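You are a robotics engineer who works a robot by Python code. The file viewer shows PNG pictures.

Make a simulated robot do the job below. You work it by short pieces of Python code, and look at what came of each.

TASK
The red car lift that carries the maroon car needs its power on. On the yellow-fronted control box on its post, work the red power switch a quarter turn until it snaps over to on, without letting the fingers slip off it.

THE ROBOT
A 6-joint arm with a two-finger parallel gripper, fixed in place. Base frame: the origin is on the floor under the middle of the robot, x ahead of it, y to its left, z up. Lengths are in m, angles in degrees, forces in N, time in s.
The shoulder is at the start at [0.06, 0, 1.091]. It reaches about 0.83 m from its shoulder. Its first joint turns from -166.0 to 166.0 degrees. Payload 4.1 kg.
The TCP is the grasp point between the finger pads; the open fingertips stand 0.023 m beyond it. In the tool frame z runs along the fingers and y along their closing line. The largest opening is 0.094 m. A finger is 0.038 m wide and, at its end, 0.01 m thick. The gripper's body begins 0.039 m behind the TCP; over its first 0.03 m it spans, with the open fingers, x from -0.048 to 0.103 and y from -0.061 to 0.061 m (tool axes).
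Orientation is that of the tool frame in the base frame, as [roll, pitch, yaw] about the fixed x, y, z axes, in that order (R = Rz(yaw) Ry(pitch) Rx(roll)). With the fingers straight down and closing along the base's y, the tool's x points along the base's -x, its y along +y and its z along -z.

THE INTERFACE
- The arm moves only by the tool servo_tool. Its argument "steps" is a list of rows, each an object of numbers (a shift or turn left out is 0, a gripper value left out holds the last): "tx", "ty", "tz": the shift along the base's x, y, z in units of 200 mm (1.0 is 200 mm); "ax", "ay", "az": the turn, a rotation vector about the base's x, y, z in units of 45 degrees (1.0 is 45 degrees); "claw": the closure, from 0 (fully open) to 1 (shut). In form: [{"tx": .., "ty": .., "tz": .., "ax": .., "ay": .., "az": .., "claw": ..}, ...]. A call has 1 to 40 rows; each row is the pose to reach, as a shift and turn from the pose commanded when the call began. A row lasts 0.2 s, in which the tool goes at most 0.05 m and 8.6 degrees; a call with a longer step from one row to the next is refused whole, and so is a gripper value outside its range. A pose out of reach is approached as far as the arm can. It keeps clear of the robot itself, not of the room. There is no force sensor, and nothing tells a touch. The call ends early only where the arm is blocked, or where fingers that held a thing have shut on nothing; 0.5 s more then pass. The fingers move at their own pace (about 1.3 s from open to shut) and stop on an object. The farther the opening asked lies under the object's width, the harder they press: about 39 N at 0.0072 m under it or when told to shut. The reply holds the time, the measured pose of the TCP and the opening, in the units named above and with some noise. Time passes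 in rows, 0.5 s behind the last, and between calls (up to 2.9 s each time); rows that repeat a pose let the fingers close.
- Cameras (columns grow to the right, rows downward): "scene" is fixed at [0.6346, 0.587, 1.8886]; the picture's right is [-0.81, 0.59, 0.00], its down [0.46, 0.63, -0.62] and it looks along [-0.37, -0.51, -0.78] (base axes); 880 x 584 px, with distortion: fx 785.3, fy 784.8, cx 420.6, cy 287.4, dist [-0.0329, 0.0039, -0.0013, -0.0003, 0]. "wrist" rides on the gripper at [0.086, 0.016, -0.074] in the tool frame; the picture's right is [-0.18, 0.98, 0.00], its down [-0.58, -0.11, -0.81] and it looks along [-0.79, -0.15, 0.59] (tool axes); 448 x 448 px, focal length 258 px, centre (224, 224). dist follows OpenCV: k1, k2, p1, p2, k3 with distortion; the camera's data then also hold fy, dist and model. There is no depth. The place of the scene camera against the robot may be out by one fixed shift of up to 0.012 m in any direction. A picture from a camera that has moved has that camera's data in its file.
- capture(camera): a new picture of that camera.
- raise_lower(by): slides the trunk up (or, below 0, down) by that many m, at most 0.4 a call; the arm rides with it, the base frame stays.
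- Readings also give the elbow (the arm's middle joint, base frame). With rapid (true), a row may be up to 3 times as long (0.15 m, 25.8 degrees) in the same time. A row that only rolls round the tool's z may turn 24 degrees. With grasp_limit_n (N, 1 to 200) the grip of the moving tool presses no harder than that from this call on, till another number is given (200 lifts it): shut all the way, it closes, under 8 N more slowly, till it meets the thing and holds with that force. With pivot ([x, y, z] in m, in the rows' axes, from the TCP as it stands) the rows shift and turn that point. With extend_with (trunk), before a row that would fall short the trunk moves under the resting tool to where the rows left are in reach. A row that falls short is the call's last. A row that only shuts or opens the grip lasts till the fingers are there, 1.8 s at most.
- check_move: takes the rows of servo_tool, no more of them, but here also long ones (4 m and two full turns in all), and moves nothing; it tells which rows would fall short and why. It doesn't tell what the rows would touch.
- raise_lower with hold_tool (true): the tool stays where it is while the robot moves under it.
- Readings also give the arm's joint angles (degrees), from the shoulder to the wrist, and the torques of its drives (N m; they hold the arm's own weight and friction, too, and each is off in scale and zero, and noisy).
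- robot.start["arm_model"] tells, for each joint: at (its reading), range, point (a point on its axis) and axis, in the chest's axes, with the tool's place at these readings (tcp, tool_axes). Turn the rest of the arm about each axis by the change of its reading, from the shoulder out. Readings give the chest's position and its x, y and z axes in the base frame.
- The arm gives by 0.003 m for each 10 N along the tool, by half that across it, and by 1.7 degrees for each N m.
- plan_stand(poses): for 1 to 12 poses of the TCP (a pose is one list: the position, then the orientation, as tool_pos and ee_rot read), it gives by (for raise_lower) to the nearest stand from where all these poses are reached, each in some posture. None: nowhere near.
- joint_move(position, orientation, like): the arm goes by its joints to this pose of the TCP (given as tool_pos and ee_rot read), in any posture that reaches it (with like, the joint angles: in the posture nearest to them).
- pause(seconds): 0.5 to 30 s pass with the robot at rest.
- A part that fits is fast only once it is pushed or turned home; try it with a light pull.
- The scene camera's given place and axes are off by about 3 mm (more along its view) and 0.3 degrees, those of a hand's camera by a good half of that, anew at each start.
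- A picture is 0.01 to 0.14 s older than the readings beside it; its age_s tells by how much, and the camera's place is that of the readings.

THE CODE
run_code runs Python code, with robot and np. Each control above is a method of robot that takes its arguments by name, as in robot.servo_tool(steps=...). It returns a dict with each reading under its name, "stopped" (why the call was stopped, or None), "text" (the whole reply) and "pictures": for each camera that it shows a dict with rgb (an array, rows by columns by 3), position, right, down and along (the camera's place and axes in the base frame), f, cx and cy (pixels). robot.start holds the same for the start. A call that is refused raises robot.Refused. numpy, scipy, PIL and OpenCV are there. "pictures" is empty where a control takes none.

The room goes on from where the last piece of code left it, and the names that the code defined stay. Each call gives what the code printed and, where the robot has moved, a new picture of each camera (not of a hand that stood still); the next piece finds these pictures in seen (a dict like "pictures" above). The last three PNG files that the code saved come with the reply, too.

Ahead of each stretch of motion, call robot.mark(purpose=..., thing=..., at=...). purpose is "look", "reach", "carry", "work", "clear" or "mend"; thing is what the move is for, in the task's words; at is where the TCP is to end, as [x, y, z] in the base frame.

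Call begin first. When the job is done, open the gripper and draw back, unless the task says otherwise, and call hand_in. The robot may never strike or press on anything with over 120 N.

Request:
begin()

```text
The code runs in /workdir/runs/start0.
t: 0.0
tool_pos: [0.2546, 0.2322, 1.3808]
ee_rot: [-179.9, 0.0, -179.9]
width: 0.094
joint angles: [-50.1, -6.6, 0.0, 76.1, 0.0, 110.4, 50.1]
joint torques: [0.26, -5.76, -0.7, -5.5, -0.02, 0.01, -0.14]
elbow: [0.0603, -0.0015, 1.405]
trunk travel left (down, up): [-0.521, 0.069]
chest position: [-0.0004, 0.0005, 1.0925]
chest axes: [[1.0, 0.0, 0.0], [0.0, 1.0, -0.0001], [0.0, 0.0001, 1.0]]
at 0 s; pictures: scene, wrist
```

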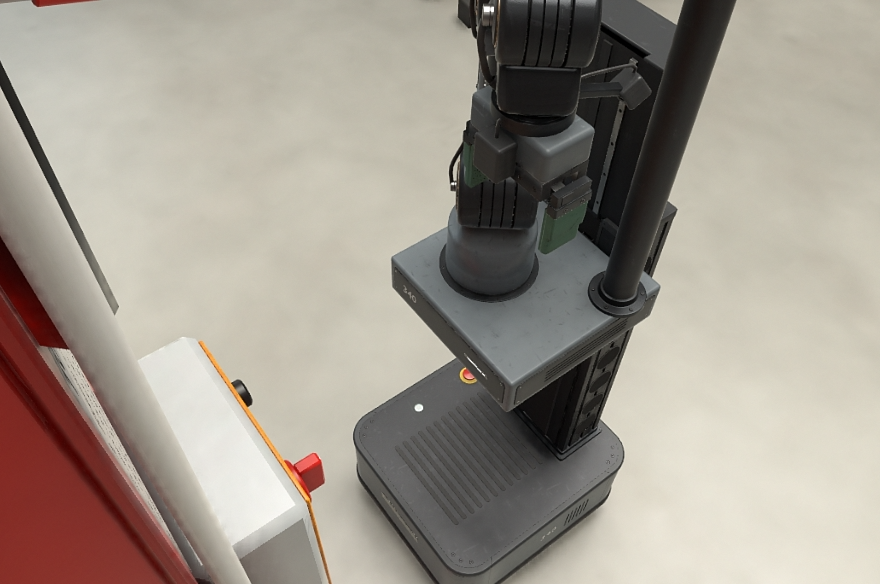

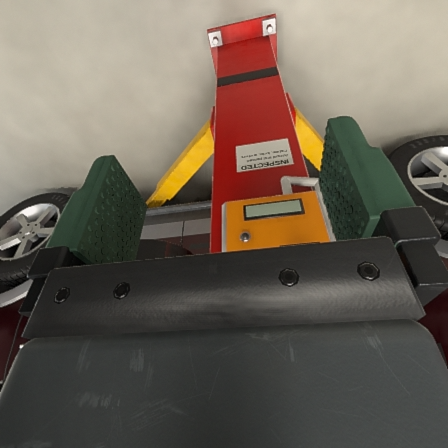

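```python
from PIL import Image
import cv2
s=robot.start
print(s.keys())
for k,v in s.items():
    if k!='pictures': print(k,v)
for c,p in s['pictures'].items():
    print(c,{k:v for k,v in p.items() if k!='rgb'})
im=s['pictures']['scene']['rgb']
Image.fromarray(im[320:584,120:384]).resize((1056,1056),Image.BICUBIC).save('a.png')
im=s['pictures']['wrist']['rgb']
Image.fromarray(im[100:280,190:370]).resize((1080,1080),Image.BICUBIC).save('b.png')
```

```text
dict_keys(['stopped', 'text', 't', 'tool_pos', 'ee_rot', 'width', 'joint angles', 'joint torques', 'elbow', 'trunk travel left (down, up)', 'chest position', 'chest axes', 'pictures', 'arm_model'])
stopped None
text t: 0.0
tool_pos: [0.2546, 0.2322, 1.3808]
ee_rot: [-179.9, 0.0, -179.9]
width: 0.094
joint angles: [-50.1, -6.6, 0.0, 76.1, 0.0, 110.4, 50.1]
joint torques: [0.26, -5.76, -0.7, -5.5, -0.02, 0.01, -0.14]
elbow: [0.0603, -0.0015, 1.405]
trunk travel left (down, up): [-0.521, 0.069]
chest position: [-0.0004, 0.0005, 1.0925]
chest axes: [[1.0, 0.0, 0.0], [0.0, 1.0, -0.0001], [0.0, 0.0001, 1.0]]
t 0.0
tool_pos [0.2546, 0.2322, 1.3808]
ee_rot [-179.9, 0.0, -179.9]
width 0.094
joint angles [-50.1, -6.6, 0.0, 76.1, 0.0, 110.4, 50.1]
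joint torques [0.26, -5.76, -0.7, -5.5, -0.02, 0.01, -0.14]
elbow [0.0603, -0.0015, 1.405]
trunk travel left (down, up) [-0.521, 0.069]
chest position [-0.0004, 0.0005, 1.0925]
chest axes [[1.0, 0.0, 0.0], [0.0, 1.0, -0.0001], [0.0, 0.0001, 1.0]]
arm_model {'at': [-50.08, -6.57, 0.0, 76.15, 0.0, 110.42, 50.08], 'range': [[-164.0, 164.0], [-84.0, 118.0], [0.0, 0.0], [2.0, 147.0], [-164.0, 164.0], [-115.0, 115.0], [-172.0, 172.0]], 'point': [[0.06, -0.0001, -0.1608], [0.06, -0.0001, 0.0001], [0.0532, -0.0083, 0.0931], [0.0602, 0.0001, 0.3143], [0.1169, 0.0679, 0.3859], [0.2547, 0.2325, 0.4658], [0.2547, 0.2325, 0.3958]], 'axis': [[0.0, 0.0001, -1.0], [-0.767, 0.6417, 0.0001], [0.0, 0.0, 0.0], [-0.767, 0.6417, 0.0001], [0.6014, 0.7187, 0.349], [-0.767, 0.6417, 0.0], [0.0, 0.0, -1.0]], 'slides': [False, False, False, False, False, False, False], 'tcp': [0.2547, 0.2325, 0.2888], 'tool_axes': [[-1.0, 0.0, 0.0], [0.0, 1.0, 0.0], [0.0, 0.0, -1.0]]}
scene {'position': array([0.6346, 0.587 , 1.8886]), 'right': array([-0.8083,  0.5887,  0.    ]), 'down': array([ 0.4597,  0.6311, -0.6248]), 'along': array([-0.3678, -0.505 , -0.7808]), 'f': 785.3, 'cx': 420.6, 'cy': 287.4, 'fy': 784.8, 'dist': array([-0.0329,  0.0039, -0.0013, -0.0003,  0.    ]), 'model': 'radial', 'age_s': 0.112}
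wrist {'position': array([0.1679, 0.2505, 1.4539]), 'right': array([1.847e-01, 9.828e-01, 2.000e-04]), 'down': array([ 0.5801, -0.1092,  0.8072]), 'along': array([ 0.7933, -0.149 , -0.5903]), 'f': 257.7, 'cx': 224.0, 'cy': 224.0, 'age_s': 0.04}
at 0 s; pictures: a.png, b.png
```

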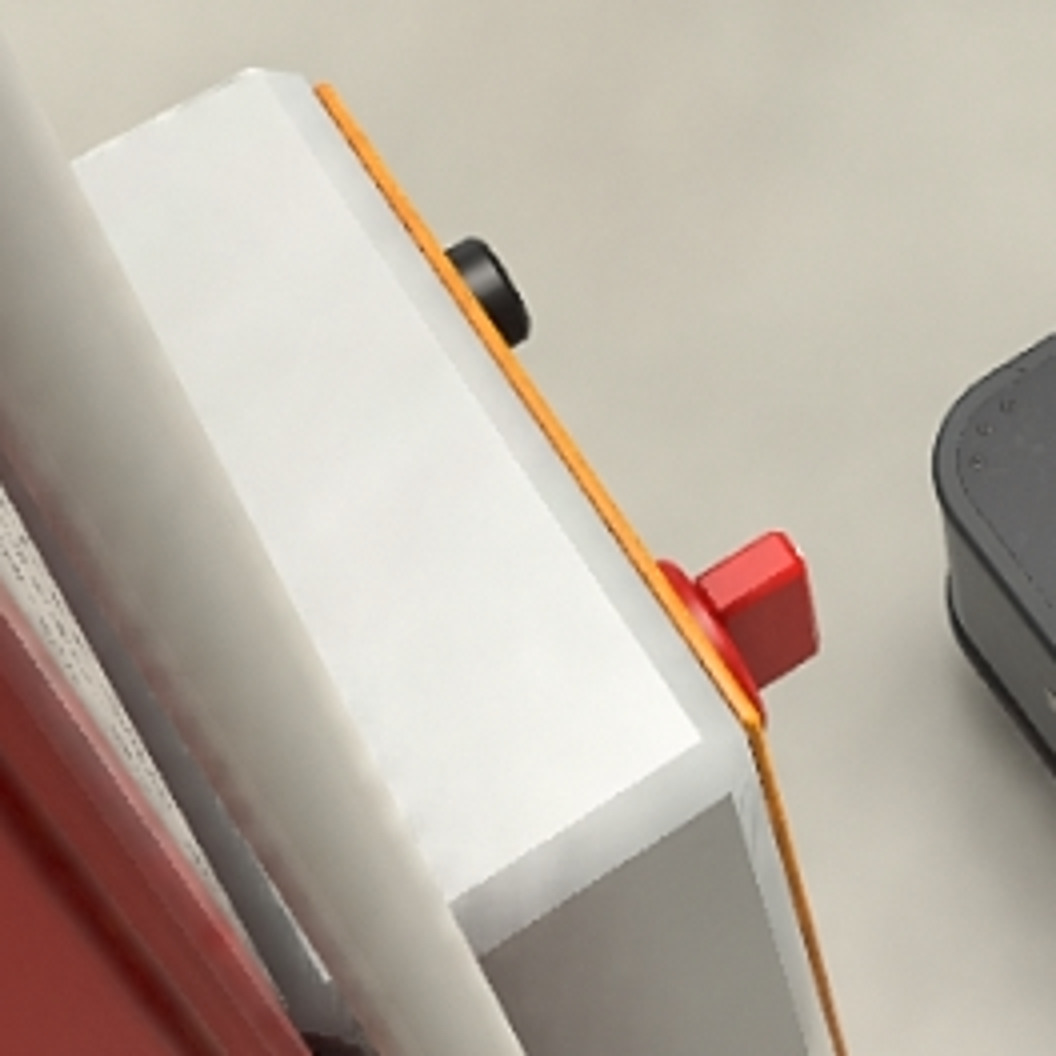

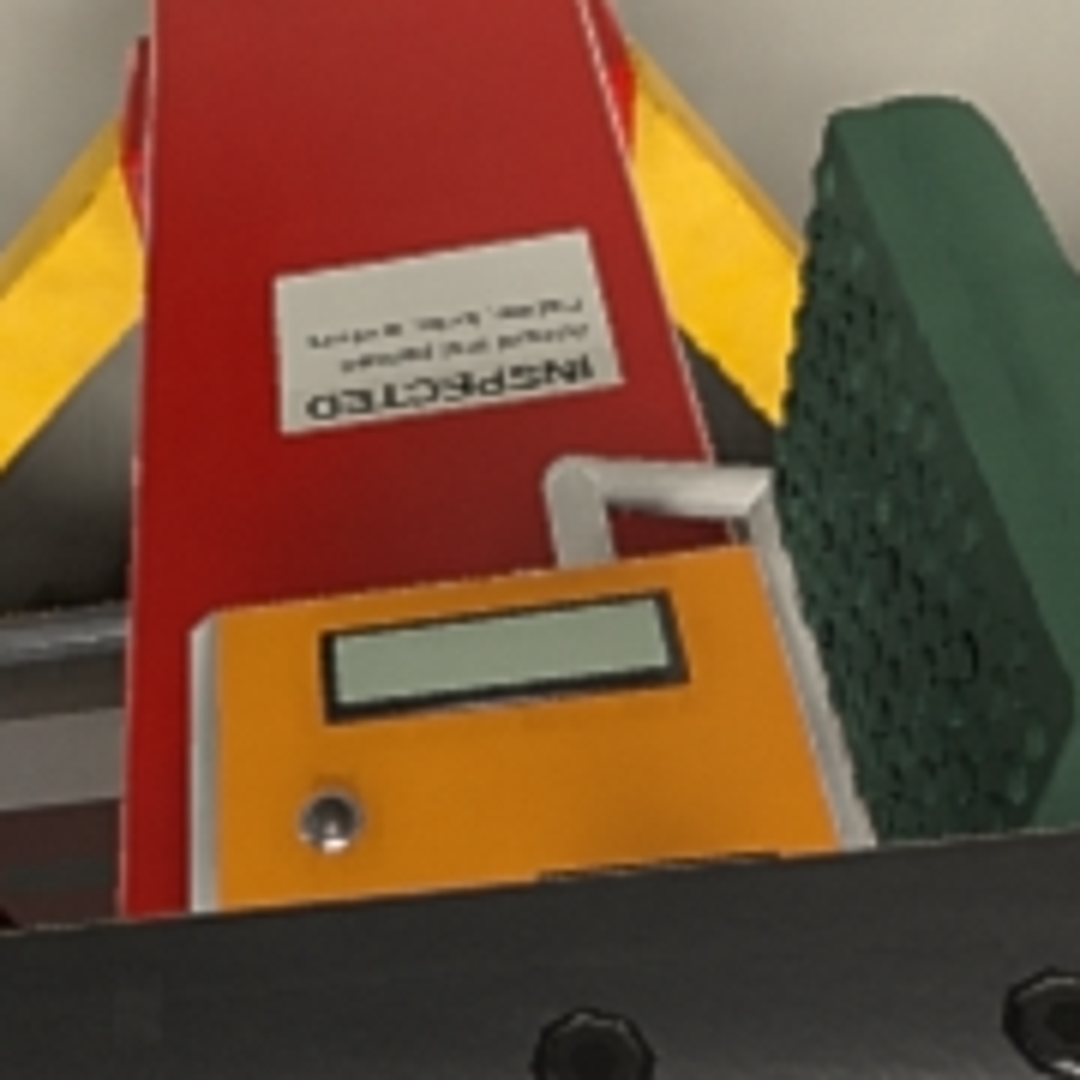

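```python
from scipy.spatial.transform import Rotation as Rot
def ray(p,u,v):
    if 'dist' in p:
        K=np.array([[p['f'],0,p['cx']],[0,p['fy'],p['cy']],[0,0,1]])
        x,y=cv2.undistortPoints(np.array([[[u,v]]],float),K,np.array(p['dist']))[0,0]
    else:
        x,y=(u-p['cx'])/p['f'],(v-p['cy'])/p['f']
    d=x*np.array(p['right'])+y*np.array(p['down'])+np.array(p['along'])
    return np.array(p['position']),d/np.linalg.norm(d)
def proj(p,X):
    d=np.array(X)-p['position']
    c=np.array([d@p['right'],d@p['down'],d@p['along']])
    if 'dist' in p:
        K=np.array([[p['f'],0,p['cx']],[0,p['fy'],p['cy']],[0,0,1]])
        return cv2.projectPoints(c[None],np.zeros(3),np.zeros(3),K,np.array(p['dist']))[0][0,0]
    return np.array([p['cx']+p['f']*c[0]/c[2],p['cy']+p['f']*c[1]/c[2]])
S0=s['pictures']['scene'];W0=s['pictures']['wrist']
def xyint(r1,r2):
    A=np.array([r1[1][:2],-r2[1][:2]]).T
    t=np.linalg.solve(A,(r2[0]-r1[0])[:2])
    return r1[0]+t[0]*r1[1],r2[0]+t[1]*r2[1]
print(xyint(ray(S0,200.5,342),ray(W0,226.3,202)))
print(xyint(ray(S0,308.7,501),ray(W0,315.3,190.8)))
def atz(r,z): return r[0]+r[1]*(z-r[0][2])/r[1][2]
for z in (1.3,1.35,1.4):
    print(z,atz(ray(S0,200.5,342),z),atz(ray(S0,308.7,501),z),atz(ray(S0,120+700/4,320+740/4),z),atz(ray(S0,120+450/4,320+900/4),z))
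for z in (1.2,1.25,1.3,1.35):
    print(z,atz(ray(S0,120+805/4,320+595/4),z),atz(ray(S0,120+500/4,320+285/4),z))
print(atz(ray(W0,208,29),0),atz(ray(W0,275,13),0))
```

```text
(array([0.56423222, 0.18089911, 1.35404656]), array([0.56423222, 0.18089911, 1.10340745]))
(array([0.56521467, 0.35857679, 1.36697278]), array([0.56521467, 0.35857679, 1.10208347]))
1.3 [0.55711762 0.13983988 1.3       ] [0.55630614 0.32924907 1.3       ] [0.56679189 0.32578029 1.3       ] [0.62200654 0.3257017  1.3       ]
1.35 [0.56369954 0.17782494 1.35      ] [0.562957   0.35114433 1.35      ] [0.57255201 0.34797021 1.35      ] [0.62307632 0.34789829 1.35      ]
1.4 [0.57028146 0.21581    1.4       ] [0.56960785 0.37303958 1.4       ] [0.57831213 0.37016013 1.4       ] [0.6241461  0.37009489 1.4       ]
1.2 [0.51653857 0.26460569 1.2       ] [0.53445518 0.14598782 1.2       ]
1.25 [0.52511114 0.28801509 1.25      ] [0.5417268  0.17801019 1.25      ]
1.3 [0.53368371 0.3114245  1.3       ] [0.54899843 0.21003257 1.3       ]
1.35 [0.54225628 0.3348339  1.35      ] [0.55627005 0.24205495 1.35      ]
[0.58293493 0.09630119 0.        ] [0.5802759  0.40727019 0.        ]
at 0 s; pictures: none, as the robot has not moved
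```

```python
from scipy.optimize import least_squares
am=s['arm_model']
def fk(q,chest=np.array(s['chest position'])):
    R=np.eye(3);t=np.zeros(3)
    for i in range(7):
        a=np.array(am['axis'][i]);
        if np.linalg.norm(a)<.5: continue
        Ri=Rot.from_rotvec(a/np.linalg.norm(a)*np.radians(q[i]-am['at'][i])).as_matrix()
        p=np.array(am['point'][i]);ti=p-Ri@p
        t=R@ti+t;R=R@Ri
    return R@np.array(am['tcp'])+t+chest,R@np.array(am['tool_axes']).T
def ik(P,R,q0):
    def f(q):
        p,r=fk(q);return np.r_[(p-P)*5,Rot.from_matrix(r@R.T).as_rotvec(),q[2]]
    return least_squares(f,q0).x
def RR(e): return Rot.from_euler('xyz',e,degrees=True)
P0=np.array(s['tool_pos']);R0=RR(s['ee_rot'])
Rg=Rot.from_matrix(np.array([[0,0,-1],[0,1,0],[1,0,0]]).T)
print(Rg.as_matrix())
def mkrows(dp,rv,n,c0=None,c1=None):
    rows=[]
    for i in range(1,n+1):
        u=i/n;w=u*u*(3-2*u)
        d=np.array(dp)*w/0.2;r=np.array(rv)*w/45
        row=dict(tx=d[0],ty=d[1],tz=d[2],ax=r[0],ay=r[1],az=r[2])
        if c1 is not None: row['claw']=c0+(c1-c0)*w
        rows.append({k:float(v) for k,v in row.items()})
    return rows
P1=np.array([0.45,0.312,1.302])
rv=(Rg*R0.inv()).as_rotvec(degrees=True)
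rows=mkrows(P1-P0,rv,17,0,0.45)
q=np.array(s['joint angles'])
for w in np.linspace(0,1,9):
    q=ik(P0+(P1-P0)*w,(Rot.from_rotvec(rv*w,degrees=True)*R0).as_matrix(),q);print(q.round(1))
q=ik(np.array([0.53,0.312,1.302]),Rg.as_matrix(),q);print(q.round(1))
print(robot.check_move(steps=rows)['text'])
```

```text
[[ 0.  0.  1.]
 [ 0.  1.  0.]
 [-1.  0.  0.]]
[-5.000e+01 -6.600e+00 -0.000e+00  7.630e+01 -1.000e-01  1.104e+02
  4.990e+01]
[-52.6  -7.5  -0.   79.7  -9.1 100.9  50.3]
[-55.1  -8.5  -0.   84.2 -18.3  90.9  52.5]
[-57.   -9.2   0.   89.6 -28.2  80.9  56.8]
[-58.4  -9.2  -0.   95.1 -39.5  71.4  63.6]
[-58.9  -8.3  -0.  100.5 -52.9  63.2  73.4]
[-58.6  -6.    0.  105.1 -69.1  57.6  86.5]
[-57.5  -2.2   0.  108.5 -87.3  55.9 102.1]
[ -55.6    3.3    0.   110.1 -105.2   58.7  117.6]
[ -46.7   12.1   -0.    99.1 -108.8   50.3  118.1]
every row is in reach
at 0 s; pictures: scene, wrist
```

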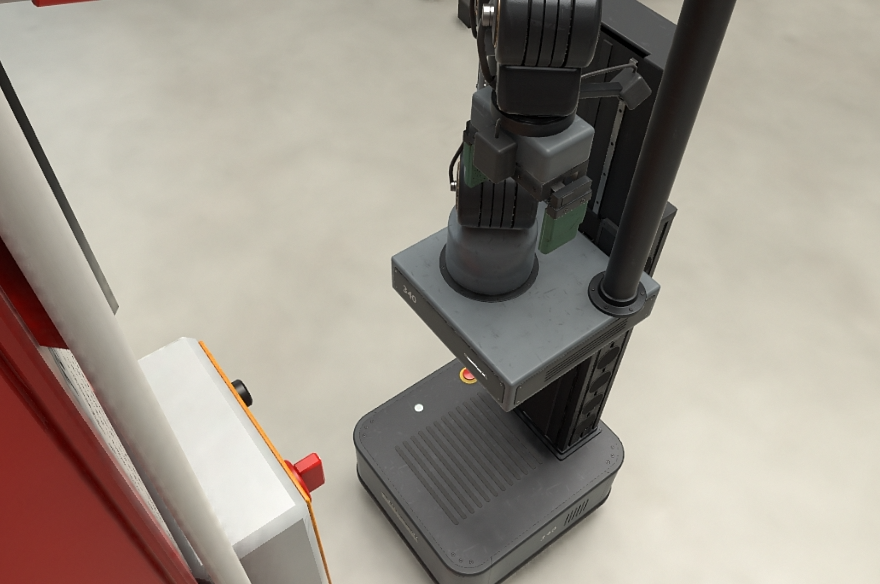

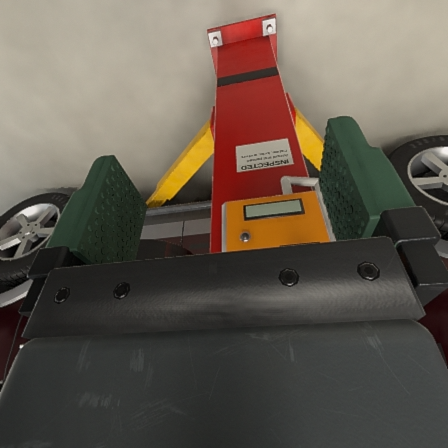

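```python
Rg=Rot.from_matrix(np.array([[0,0,1],[0,-1,0],[1,0,0]]).T)
P1=np.array([0.445,0.312,1.312])
q0=np.array(s['joint angles'])
q1=ik(P1,Rg.as_matrix(),np.array([-55.6,3.3,0,110,-105,58,-62]));print(q1.round(1))
def prof(n,a=0.22):
    u=(np.arange(n)+.5)/n
    v=np.minimum(1,np.minimum(u,1-u)/a); v=np.sin(v*np.pi/2)
    return np.cumsum(v)/v.sum()
pa,Ra=fk(q0)
rows=[];prev=(pa,Rot.from_matrix(Ra));q=q0.copy()
for w in prof(27):
    _,r=fk(q0+(q1-q0)*w);r=Rot.from_matrix(r)
    p=pa+(P1-pa)*w
    q=ik(p,r.as_matrix(),q)
    rv=(r*Rot.from_matrix(Ra).inv()).as_rotvec(degrees=True)
    d=(p-pa)/.2
    print(p.round(3),rv.round(1),round(np.degrees((r*prev[1].inv()).magnitude()),1),(p+r.apply([0.086,0.016,-0.074])).round(3),q.round(0))
    prev=(p,r)
    rows.append({k:float(v) for k,v in dict(tx=d[0],ty=d[1],tz=d[2],ax=rv[0]/45,ay=rv[1]/45,az=rv[2]/45,claw=0.5*w).items()})
print(robot.check_move(steps=rows)['text'])
print(atz(ray(S0,620,295),0.93))
```

```text
[ -56.2    2.3    0.   109.5 -103.9   58.9  -64.4]
[0.255 0.233 1.381] [-0.3 -0.5  0.5] 0.8 [0.168 0.249 1.454] [-50.  -6.   0.  76.  -1. 110.  50.]
[0.259 0.235 1.38 ] [-1.3 -1.8  2. ] 2.2 [0.17  0.249 1.451] [-51.  -6.   0.  76.  -2. 110.  48.]
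[0.264 0.237 1.378] [-3.  -3.9  4.4] 3.6 [0.172 0.25  1.445] [-52.  -6.  -0.  76.  -5. 109.  46.]
[0.27  0.24  1.376] [-5.4 -6.6  7.7] 4.9 [0.175 0.25  1.438] [-53.  -5.  -0.  76.  -9. 109.  43.]
[0.278 0.243 1.373] [-8.5 -9.6 11.8] 5.9 [0.179 0.249 1.43 ] [-55.  -4.  -0.  76. -13. 108.  39.]
[0.287 0.246 1.37 ] [-12.1 -12.5  16.5] 6.6 [0.184 0.248 1.421] [-56.  -3.   0.  76. -18. 107.  34.]
[0.295 0.25  1.367] [-16.  -15.2  21.4] 6.9 [0.19  0.246 1.413] [-58.  -2.  -0.  76. -23. 106.  30.]
[0.303 0.253 1.364] [-20.2 -17.7  26.6] 7.1 [0.197 0.244 1.406] [-59.  -1.  -0.  77. -27. 104.  25.]
[0.312 0.257 1.361] [-24.8 -19.9  32. ] 7.4 [0.205 0.242 1.399] [-60.  -0.  -0.  78. -32. 103.  20.]
[0.32  0.26  1.358] [-29.6 -21.7  37.6] 7.6 [0.214 0.239 1.394] [-61.   0.  -0.  79. -37. 102.  15.]
[0.329 0.264 1.355] [-34.7 -23.3  43.4] 7.8 [0.223 0.236 1.39 ] [-62.   1.   0.  81. -41. 100.  10.]
[0.337 0.267 1.351] [-40.  -24.5  49.4] 8.1 [0.233 0.233 1.386] [-63.   2.   0.  82. -46.  98.   5.]
[0.345 0.271 1.348] [-45.6 -25.3  55.5] 8.3 [0.244 0.231 1.385] [-63.   2.  -0.  84. -50.  96.  -1.]
[0.354 0.274 1.345] [-51.3 -25.7  61.7] 8.5 [0.255 0.23  1.384] [-64.   2.  -0.  86. -54.  94.  -6.]
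[0.362 0.278 1.342] [-57.3 -25.7  68. ] 8.6 [0.267 0.23  1.384] [-64.   3.   0.  88. -59.  92. -11.]
[0.371 0.281 1.339] [-63.6 -25.3  74.4] 8.8 [0.279 0.23  1.386] [-64.   3.   0.  90. -63.  89. -17.]
[0.379 0.285 1.336] [-70.  -24.5  80.8] 9.0 [0.291 0.232 1.388] [-64.   3.   0.  93. -67.  86. -22.]
[0.387 0.288 1.333] [-76.6 -23.2  87.2] 9.1 [0.303 0.236 1.39 ] [-64.   3.   0.  95. -72.  84. -28.]
[0.396 0.292 1.33 ] [-83.4 -21.4  93.5] 9.3 [0.315 0.241 1.393] [-63.   3.   0.  97. -76.  81. -33.]
[0.404 0.295 1.327] [-90.4 -19.1  99.8] 9.4 [0.326 0.248 1.396] [-63.   3.  -0. 100. -80.  77. -39.]
[0.413 0.299 1.324] [-97.6 -16.3 105.9] 9.5 [0.337 0.255 1.398] [-62.   3.  -0. 102. -85.  74. -44.]
[0.421 0.302 1.321] [-105.   -13.   111.8] 9.6 [0.347 0.265 1.4  ] [-61.   3.  -0. 104. -90.  70. -49.]
[0.429 0.305 1.318] [-112.1   -9.4  117.2] 9.0 [0.355 0.274 1.4  ] [-59.   3.   0. 106. -94.  67. -54.]
[0.435 0.308 1.315] [-118.3   -5.8  121.5] 7.8 [0.362 0.283 1.4  ] [-58.   2.   0. 108. -98.  64. -59.]
[0.441 0.31  1.314] [-123.2   -2.8  124.7] 6.1 [0.367 0.29  1.399] [ -57.    2.   -0.  109. -101.   61.  -62.]
[0.444 0.312 1.312] [-126.3   -0.8  126.6] 3.8 [0.37  0.294 1.398] [ -56.    2.   -0.  109. -103.   59.  -64.]
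[0.445 0.312 1.312] [ 1.273e+02  1.000e-01 -1.272e+02] 1.3 [0.371 0.296 1.398] [ -56.    2.   -0.  109. -104.   59.  -64.]
would fall short: row 27 (row 27: joint 5 at its end (1 is at the shoulder); short by 0.003 m and 254.0 degrees; another posture of the arm reaches the last pose; with extend_with the robot looks for a place from which the rows are in reach)
[-0.05857273  0.16187611  0.93      ]
at 0 s; pictures: scene, wrist
```

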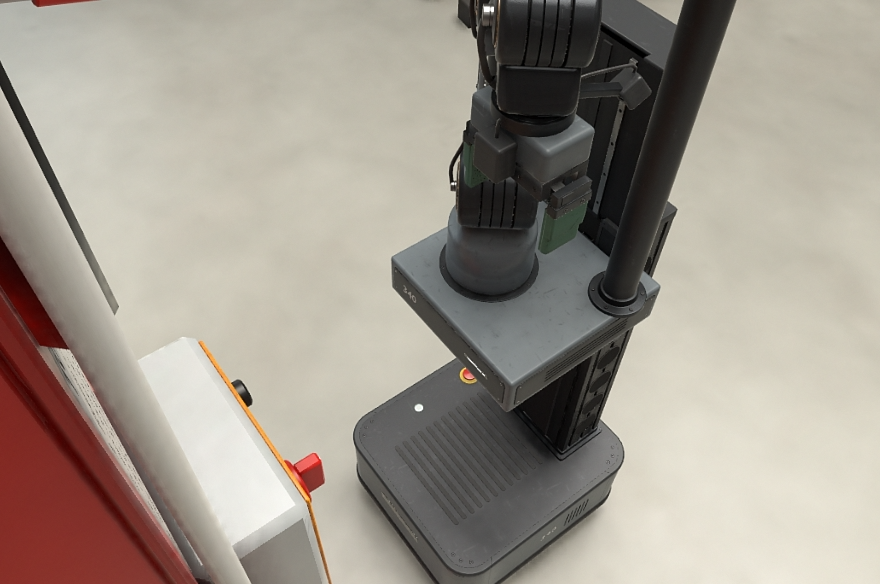

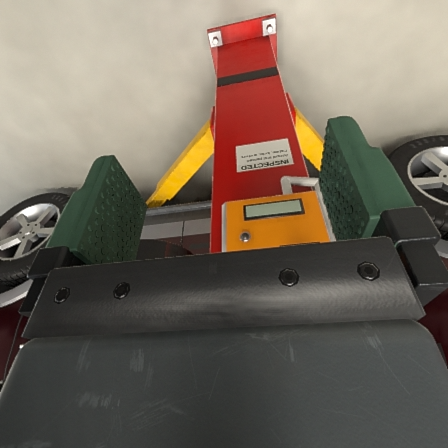

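```python
def mkrows(dp,rv,n,c0=None,c1=None,a=0.22):
    rows=[]
    for w in prof(n,a):
        d=np.array(dp)*w/0.2;r=np.array(rv)*w/45
        row=dict(tx=d[0],ty=d[1],tz=d[2],ax=r[0],ay=r[1],az=r[2])
        if c1 is not None: row['claw']=min(1,max(0,c0+(c1-c0)*w))
        rows.append({k:float(v) for k,v in row.items()})
    return rows
rv=np.array([-1,0,1])/np.sqrt(2)*179.95
rows=mkrows(P1-pa,rv,26,0,0.45)
q=q0.copy()
for w in np.linspace(0,1,11):
    r=Rot.from_rotvec(rv*w,degrees=True)*Rot.from_matrix(Ra);p=pa+(P1-pa)*w
    q=ik(p,r.as_matrix(),q);print(q.round(0),(p+r.apply([0.086,0.016,-0.074])).round(3))
print(np.diff(prof(26)).max()*180)
print(robot.check_move(steps=rows)['text'])
```

```text
[-50.  -7.   0.  76.   0. 110.  50.] [0.168 0.249 1.456]
[-53.   1.  -0.  70. -10. 118.  36.] [0.184 0.253 1.445]
[-56.   7.   0.  66. -22. 122.  21.] [0.201 0.257 1.436]
[-59.  11.  -0.  66. -34. 123.   5.] [0.219 0.259 1.428]
[-61.  13.  -0.  69. -47. 121. -10.] [0.238 0.261 1.421]
[-63.  14.   0.  74. -58. 115. -22.] [0.258 0.264 1.416]
[-64.  13.  -0.  81. -67. 107. -33.] [0.28  0.267 1.411]
[-64.  11.   0.  89. -76.  98. -42.] [0.302 0.272 1.407]
[-63.   8.  -0.  97. -85.  86. -50.] [0.325 0.278 1.404]
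[-61.   5.  -0. 104. -94.  74. -58.] [0.348 0.286 1.401]
[ -56.    2.   -0.  109. -104.   59.  -64.] [0.371 0.296 1.398]
8.231553483693864
would fall short: row 4, 5, 6, 7, 8, 9, 10, 11, 12, 13, 14, 15, 16, 17, 18, 19, 20, 21, 22 (row 4: joint 5 at its end (1 is at the shoulder); short by 0.004 m and 4.0 degrees; another posture of the arm reaches the last pose; with extend_with the robot looks for a place from which the rows are in reach)
at 0 s; pictures: scene, wrist
```

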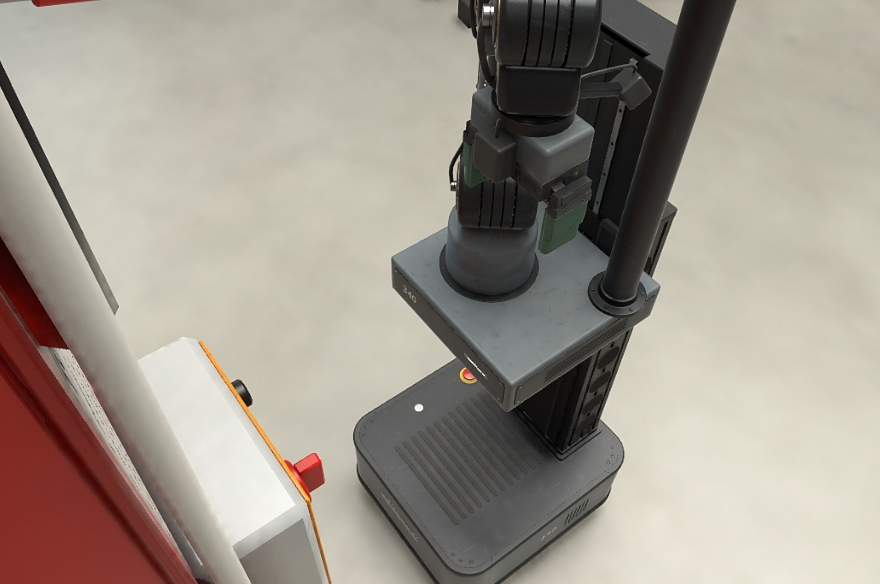

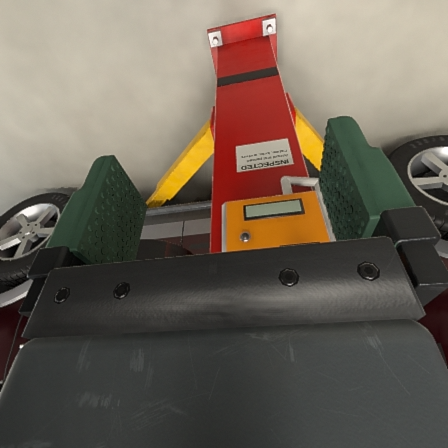

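```python
ws=np.linspace(0,1,401);RV=[]
for w in ws:
    r=Rot.from_matrix(fk(q0+(q1-q0)*w)[1]@Ra.T).as_rotvec(degrees=True)
    if RV and np.linalg.norm(r-RV[-1])>90: r=r*(1-360/np.linalg.norm(r))
    RV.append(r)
RV=np.array(RV);L=np.r_[0,np.cumsum(np.linalg.norm(np.diff(RV,axis=0),axis=1))]
n=29
print(L[-1],np.diff(prof(n,0.2)).max()*L[-1])
rows=[]
for u in prof(n,0.2):
    w=np.interp(u*L[-1],L,ws);r=np.array([np.interp(w,ws,RV[:,k]) for k in range(3)])/45;d=(P1-pa)*w/.2
    rows.append({k:float(v) for k,v in dict(tx=d[0],ty=d[1],tz=d[2],ax=r[0],ay=r[1],az=r[2],claw=0.45*w).items()})
c=robot.check_move(steps=rows)['text'];print(c)
if 'every row is in reach' in c:
    robot.mark(purpose='reach',thing='red power switch',at=P1.tolist())
    r=robot.servo_tool(steps=rows);print(r['text'])
```

```text
190.99559704693723 7.698816662408196
every row is in reach
t: 6.2
tool_pos: [0.4452, 0.3118, 1.3093]
ee_rot: [40.7, -89.8, 139.7]
width: 0.0531
joint angles: [-56.1, 2.1, 0.0, 109.8, -104.4, 58.7, -64.1]
joint torques: [0.37, -9.0, -0.71, -6.5, -0.79, 0.32, -0.09]
elbow: [0.0854, 0.0396, 1.404]
joints allow a turn about the tool's z of: [230.0, -100.0]
trunk travel left (down, up): [-0.521, 0.069]
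chest position: [-0.0004, 0.0005, 1.0925]
chest axes: [[1.0, 0.0, 0.0], [0.0, 1.0, 0.0], [0.0, 0.0, 1.0]]
at 6 s; pictures: scene, wrist
```

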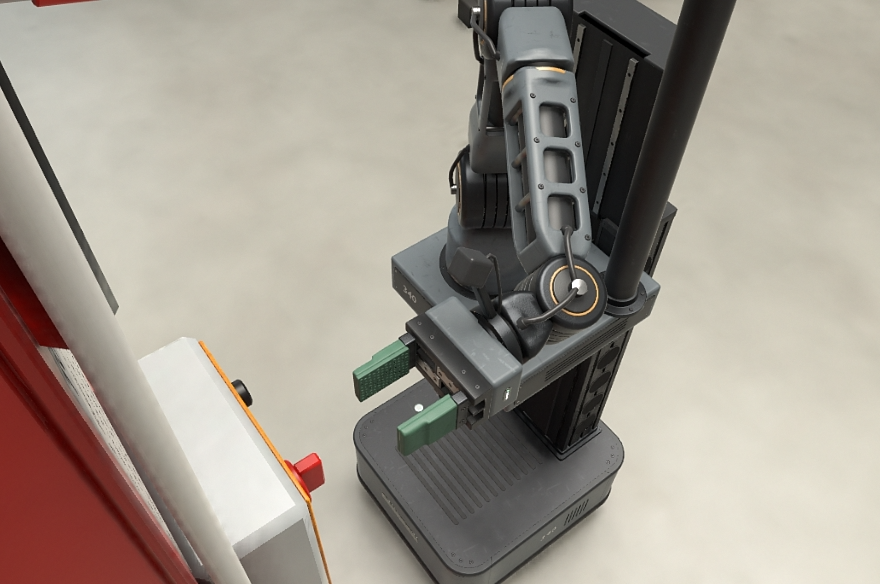

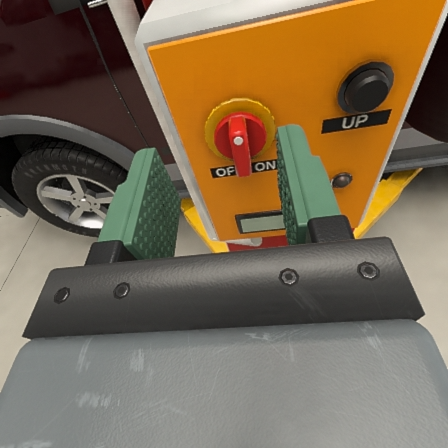

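```python
W1=seen['wrist'];S1=seen['scene']
print({k:v for k,v in W1.items() if k!='rgb'})
def avg(cam,n=6):
    ps=[robot.capture(camera=cam)['pictures'][cam] for _ in range(n)]
    o=dict(ps[-1]);o['rgb']=np.mean([p['rgb'] for p in ps],0).round().astype(np.uint8)
    for k in('position','right','down','along'):o[k]=np.mean([p[k] for p in ps],0)
    return o
W1=avg('wrist');S1=avg('scene')
Image.fromarray(W1['rgb'][90:190,195:295]).resize((1000,1000),Image.BICUBIC).save('a.png')
Image.fromarray(S1['rgb'][440:510,270:340]).resize((1050,1050),Image.BICUBIC).save('b.png')
def rect(p,x,y0,y1,z0,z1,res=0.00025):
    ys=np.arange(y1,y0,-res);zs=np.arange(z1,z0,-res)
    Y,Z=np.meshgrid(ys,zs);D=np.stack([np.full_like(Y,x),Y,Z],-1)-p['position']
    u=p['cx']+p['f']*(D@p['right'])/(D@p['along'])-.5;v=p['cy']+p['f']*(D@p['down'])/(D@p['along'])-.5
    return cv2.remap(p['rgb'],u.astype(np.float32),v.astype(np.float32),cv2.INTER_CUBIC)
Image.fromarray(rect(W1,0.565,0.16,0.38,1.08,1.38,0.0003)).save('c.png')
```

```text
{'position': array([0.3703, 0.2952, 1.3971]), 'right': array([ 0.005 , -0.9834, -0.1814]), 'down': array([-0.8048,  0.1037, -0.5845]), 'along': array([ 0.5936,  0.1489, -0.7909]), 'f': 257.7, 'cx': 224.0, 'cy': 224.0, 'age_s': 0.02}
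at 6 s; pictures: a.png, b.png, c.png
```

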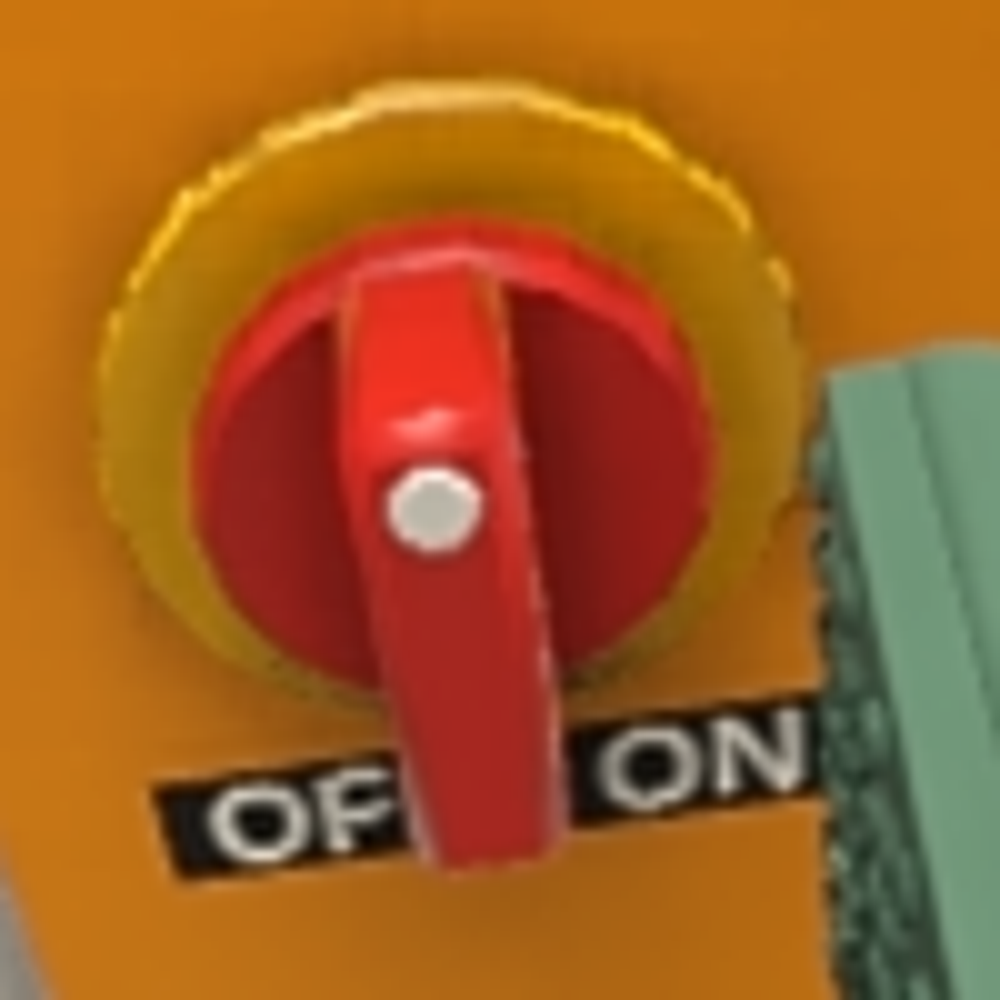

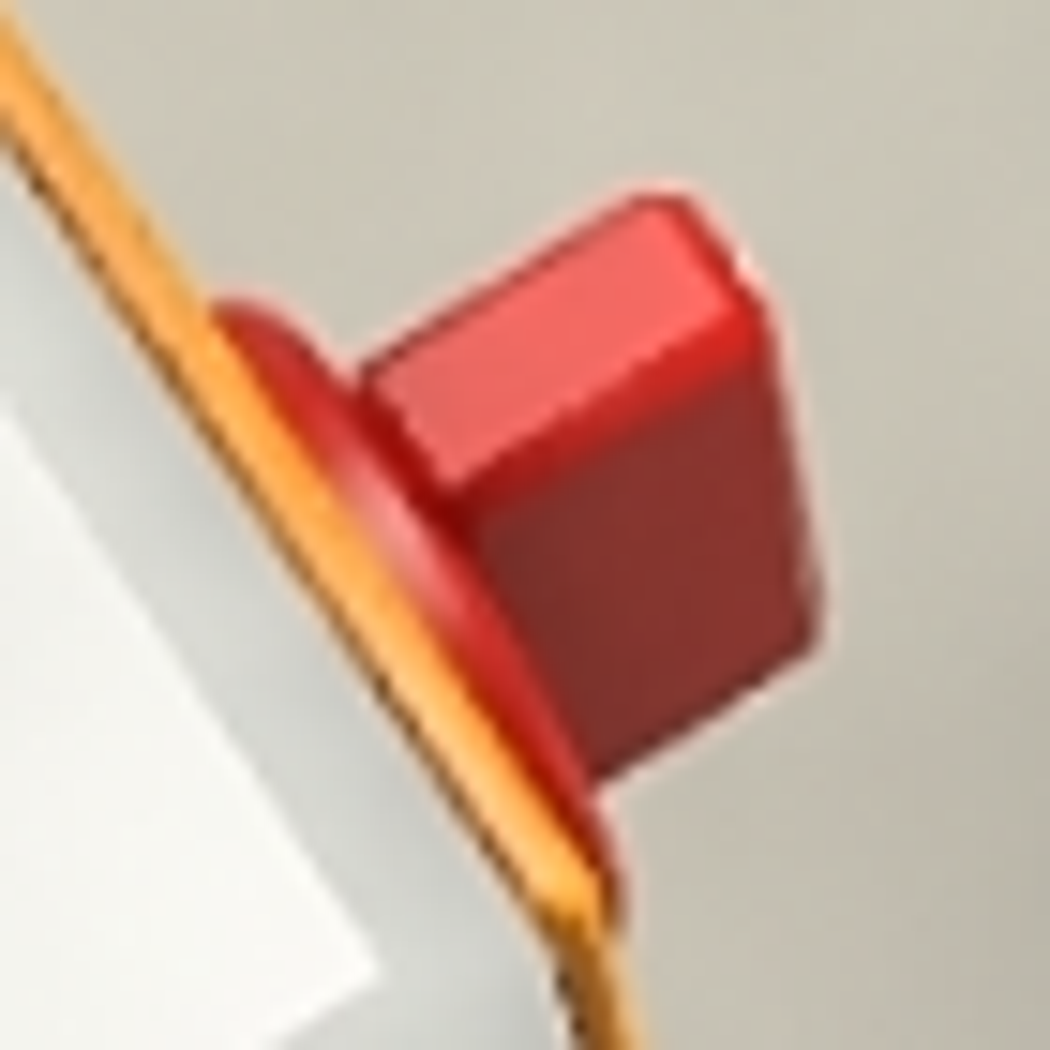

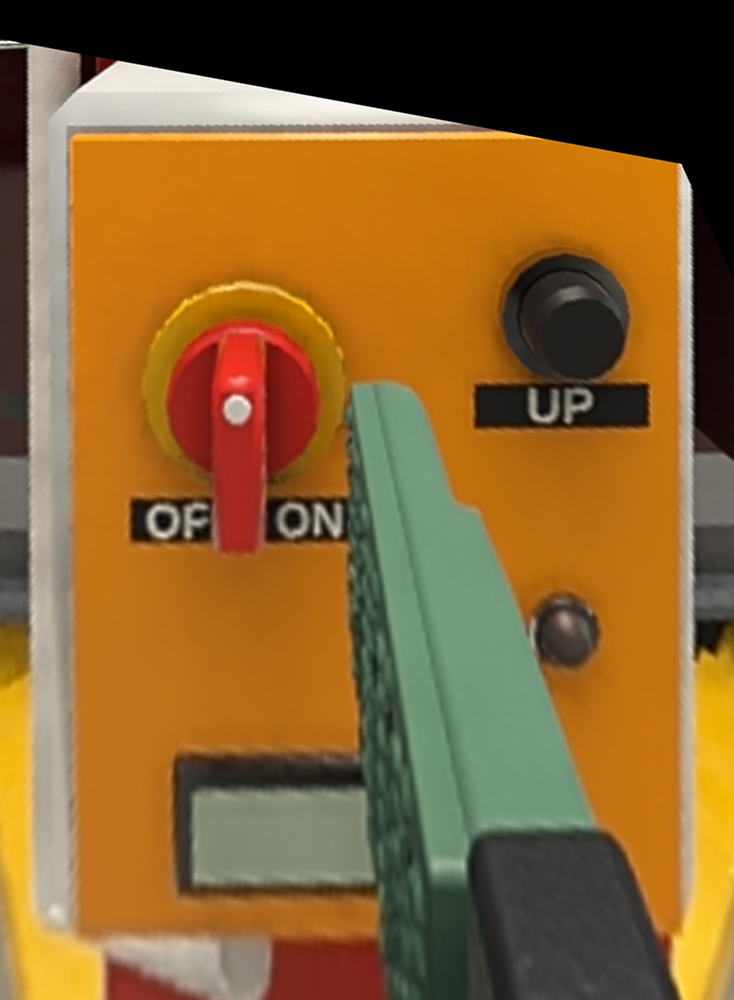

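```python
def tri(*rs):
    A=sum(np.eye(3)-np.outer(d,d) for o,d in rs);b=sum((np.eye(3)-np.outer(d,d))@o for o,d in rs)
    X=np.linalg.solve(A,b);return X.round(4),[round(float(np.linalg.norm(np.cross(X-o,d))),4) for o,d in rs]
def rr(p,px,py,x=0.565):
    X=np.array([x,0.38-px*0.0003,1.38-py*0.0003]);d=X-p['position'];return p['position'],d/np.linalg.norm(d)
w0=lambda a,b:ray(W0,190+a/6,100+b/6)
print('lamp',tri(rr(W1,567,633),w0(331,819)))
print('disp TL',tri(rr(W1,174,757),w0(690,682)))
print('disp BL',tri(rr(W1,176,893),w0(668,590)))
print('plate BL',tri(rr(W1,76,935),w0(752,545)))
print('plate BR',tri(rr(W1,680,932),w0(218,612)))
print('plate TL scene',tri(rr(W1,71,136),ray(S1,270+570/15,440+900/15)))
print('dot',tri(ray(W1,195+43.5,90+51),ray(S1,270+742/15,440+265/15)))
rs=[robot.capture(camera='wrist') for _ in range(5)]
print(rs[0].keys());print([r.get('tool_pos') for r in rs],[r['pictures']['wrist']['position'] for r in rs])
Image.fromarray(S1['rgb'][320:470,340:490]).resize((1050,1050),Image.BICUBIC).save('a.png')
Image.fromarray(np.hstack([rect(W0,0.565,0.16,0.38,1.08,1.25,0.0003),rect(W1,0.565,0.16,0.38,1.08,1.25,0.0003)])).save('b.png')
Image.fromarray(W1['rgb'][100:280,80:370]).resize((1160,720),Image.BICUBIC).save('c.png')
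T=np.array([0.445,0.312,1.311])
for dy in(-0.0365,-0.0265,0.0265,0.0365):
    for dz in(0.019,-0.019):
        X=T+[0.023,dy,dz];print(dy,dz,((proj(S1,X)-[340,320])*7).round(),((proj(W1,X)-[80,100])*4).round())
```

```text
lamp (array([0.5535, 0.2157, 1.201 ]), [0.0013, 0.0013])
disp TL (array([0.5594, 0.3275, 1.1597]), [0.0006, 0.0006])
disp BL (array([0.5558, 0.3265, 1.1252]), [0.0008, 0.0008])
plate BL (array([0.5601, 0.3564, 1.1068]), [0.0008, 0.0008])
plate BR (array([0.5577, 0.1812, 1.1103]), [0.0013, 0.0013])
plate TL scene (array([0.5603, 0.3522, 1.3428]), [0.0051, 0.0051])
dot (array([0.5262, 0.3017, 1.2881]), [0.005, 0.005])
dict_keys(['stopped', 'text', 'taken', 'pictures'])
[None, None, None, None, None] [array([0.3703, 0.2952, 1.3971]), array([0.3703, 0.2952, 1.3971]), array([0.3703, 0.2952, 1.3971]), array([0.3703, 0.2952, 1.3971]), array([0.3703, 0.2952, 1.3971])]
-0.0365 0.019 [156. 407.] [881. 101.]
-0.0365 -0.019 [173. 570.] [866. 352.]
-0.0265 0.019 [202. 466.] [785. 116.]
-0.0265 -0.019 [218. 627.] [791. 362.]
0.0265 0.019 [462. 789.] [314. 190.]
0.0265 -0.019 [466. 942.] [415. 407.]
0.0365 0.019 [513. 854.] [232. 203.]
0.0365 -0.019 [ 515. 1004.] [349. 415.]
at 6 s; pictures: a.png, b.png, c.png
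```

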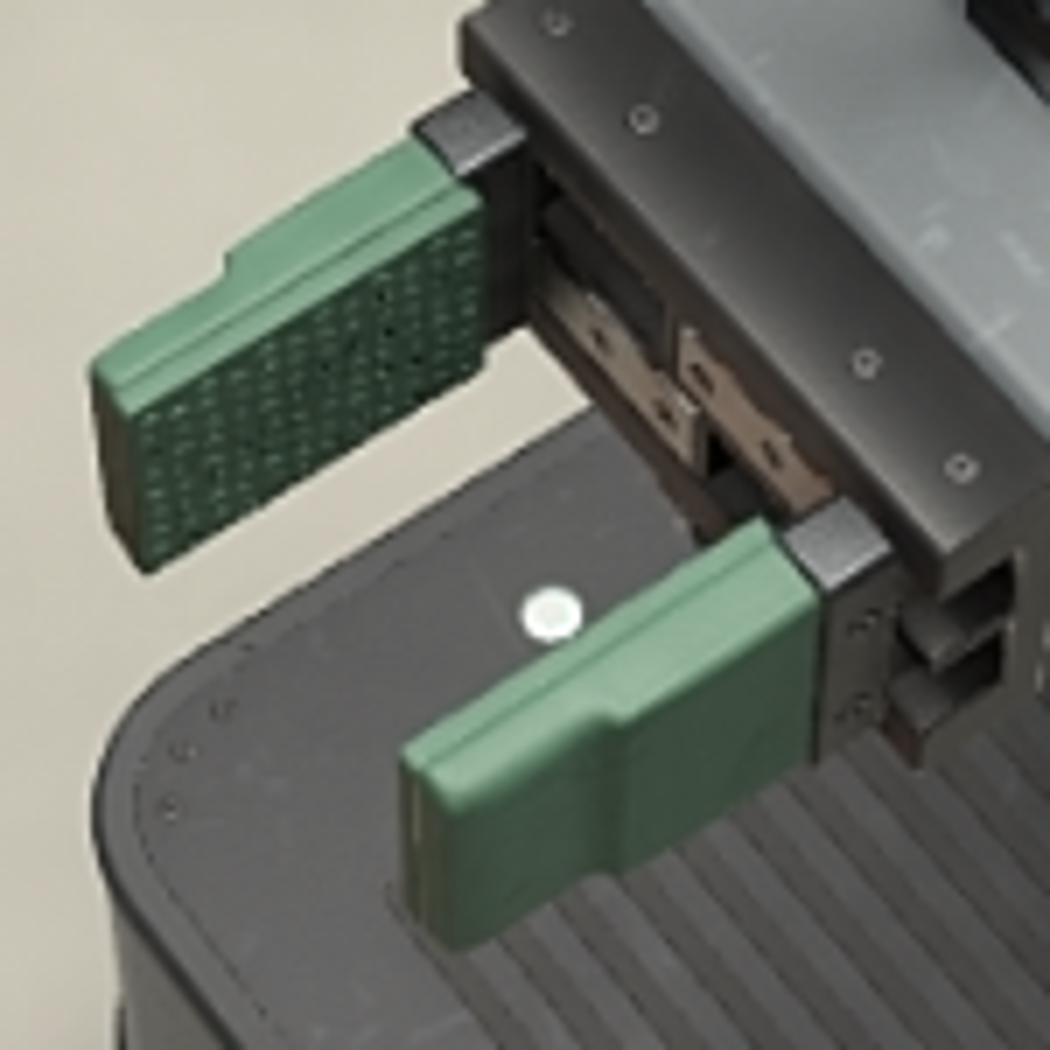

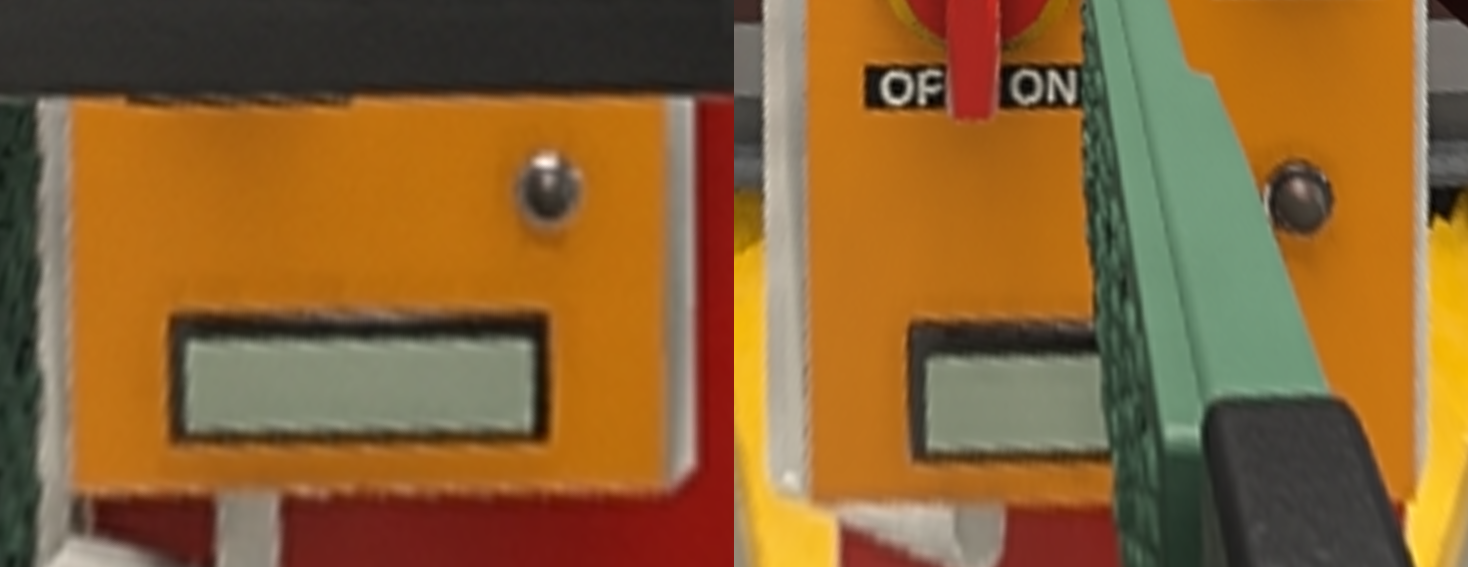

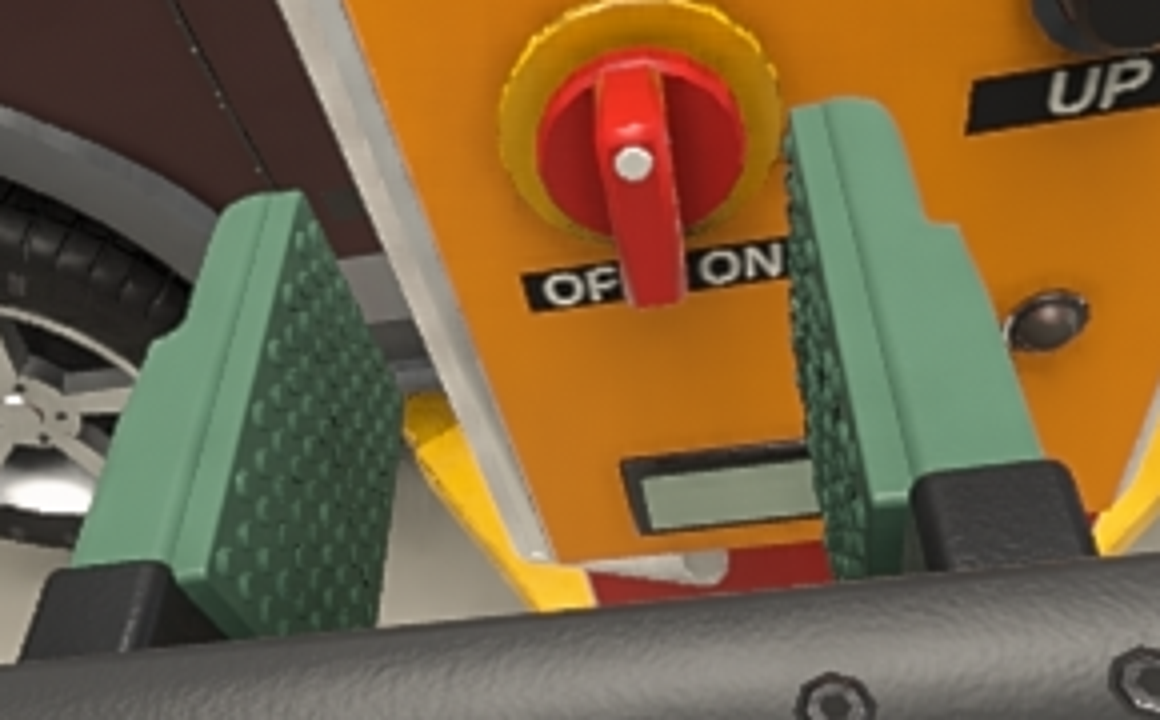

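```python
Sc=dict(S1);Sc['position']=S1['position']+0.0076*S1['right']+0.0052*S1['down']
sb=lambda a,b:ray(Sc,270+a/15,440+b/15)
wa=lambda a,b:ray(W1,195+a/10,90+b/10)
def atx(r,x): return r[0]+r[1]*(x-r[0][0])/r[1][0]
def aty(r,y): return r[0]+r[1]*(y-r[0][1])/r[1][1]
print('plate TL',tri(rr(W1,71,138),sb(595,890)))
print('dot',tri(wa(435,510),sb(742,265)))
print('top front',tri(wa(430,415),sb(700,245)))
print('top back',tri(wa(418,275),sb(405,435)))
print('UP btn',tri(rr(W1,578,340),ray(Sc,120+510/4,320+280/4)))
for x in(0.556,0.558,0.560):
    print(x,'yellow',atx(rr(W1,244,388),x).round(4))
for x in(0.548,0.550,0.552):
    print(x,'red',atx(rr(W1,243,404),x).round(4))
for x in (0.526,0.528,0.53):
    print(x,[atx(wa(*a),x).round(4) for a in[(432,430),(435,510),(500,868),(345,470),(522,450),(415,840),(570,820)]])
print([aty(sb(*a),0.313).round(4) for a in[(470,525),(770,350),(815,650),(590,790)]])
print(atz(ray(Sc,202.5,341),1.341),atz(sb(595,890),1.341))
Image.fromarray(np.hstack([rect(W1,x,0.267,0.347,1.23,1.31,0.00016) for x in(0.557,0.551,0.528)])).save('a.png')
```

```text
plate TL (array([0.5571, 0.3559, 1.3411]), [0.0002, 0.0002])
dot (array([0.5241, 0.3056, 1.2869]), [0.0005, 0.0005])
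top front (array([0.5264, 0.3055, 1.2926]), [0.0, 0.0])
top back (array([0.5452, 0.3057, 1.2918]), [0.0003, 0.0003])
UP btn (array([0.5423, 0.2162, 1.2923]), [0.0009, 0.0009])
0.556 yellow [0.556  0.3063 1.2698]
0.558 yellow [0.558  0.3064 1.2684]
0.56 yellow [0.56   0.3065 1.267 ]
0.548 red [0.548  0.3061 1.2709]
0.55 red [0.55   0.3062 1.2695]
0.552 red [0.552  0.3063 1.268 ]
0.526 [array([0.526 , 0.3055, 1.2917]), array([0.526 , 0.3062, 1.2852]), array([0.526 , 0.3057, 1.2504]), array([0.526 , 0.3119, 1.2896]), array([0.526 , 0.2996, 1.289 ]), array([0.526 , 0.312 , 1.2546]), array([0.526 , 0.2995, 1.2545])]
0.528 [array([0.528 , 0.3056, 1.2903]), array([0.528 , 0.3063, 1.2838]), array([0.528 , 0.3058, 1.2485]), array([0.528 , 0.3121, 1.2882]), array([0.528 , 0.2996, 1.2876]), array([0.528 , 0.3122, 1.2528]), array([0.528 , 0.2996, 1.2527])]
0.53 [array([0.53  , 0.3058, 1.289 ]), array([0.53  , 0.3065, 1.2824]), array([0.53  , 0.3059, 1.2466]), array([0.53  , 0.3123, 1.2868]), array([0.53  , 0.2997, 1.2862]), array([0.53  , 0.3125, 1.251 ]), array([0.53  , 0.2997, 1.2509])]
[array([0.5454, 0.313 , 1.2938]), array([0.5266, 0.313 , 1.2923]), array([0.5279, 0.313 , 1.2554]), array([0.5428, 0.313 , 1.2559])]
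[0.55735809 0.18127299 1.341     ] [0.5571959  0.35568748 1.341     ]
at 6 s; pictures: a.png
```

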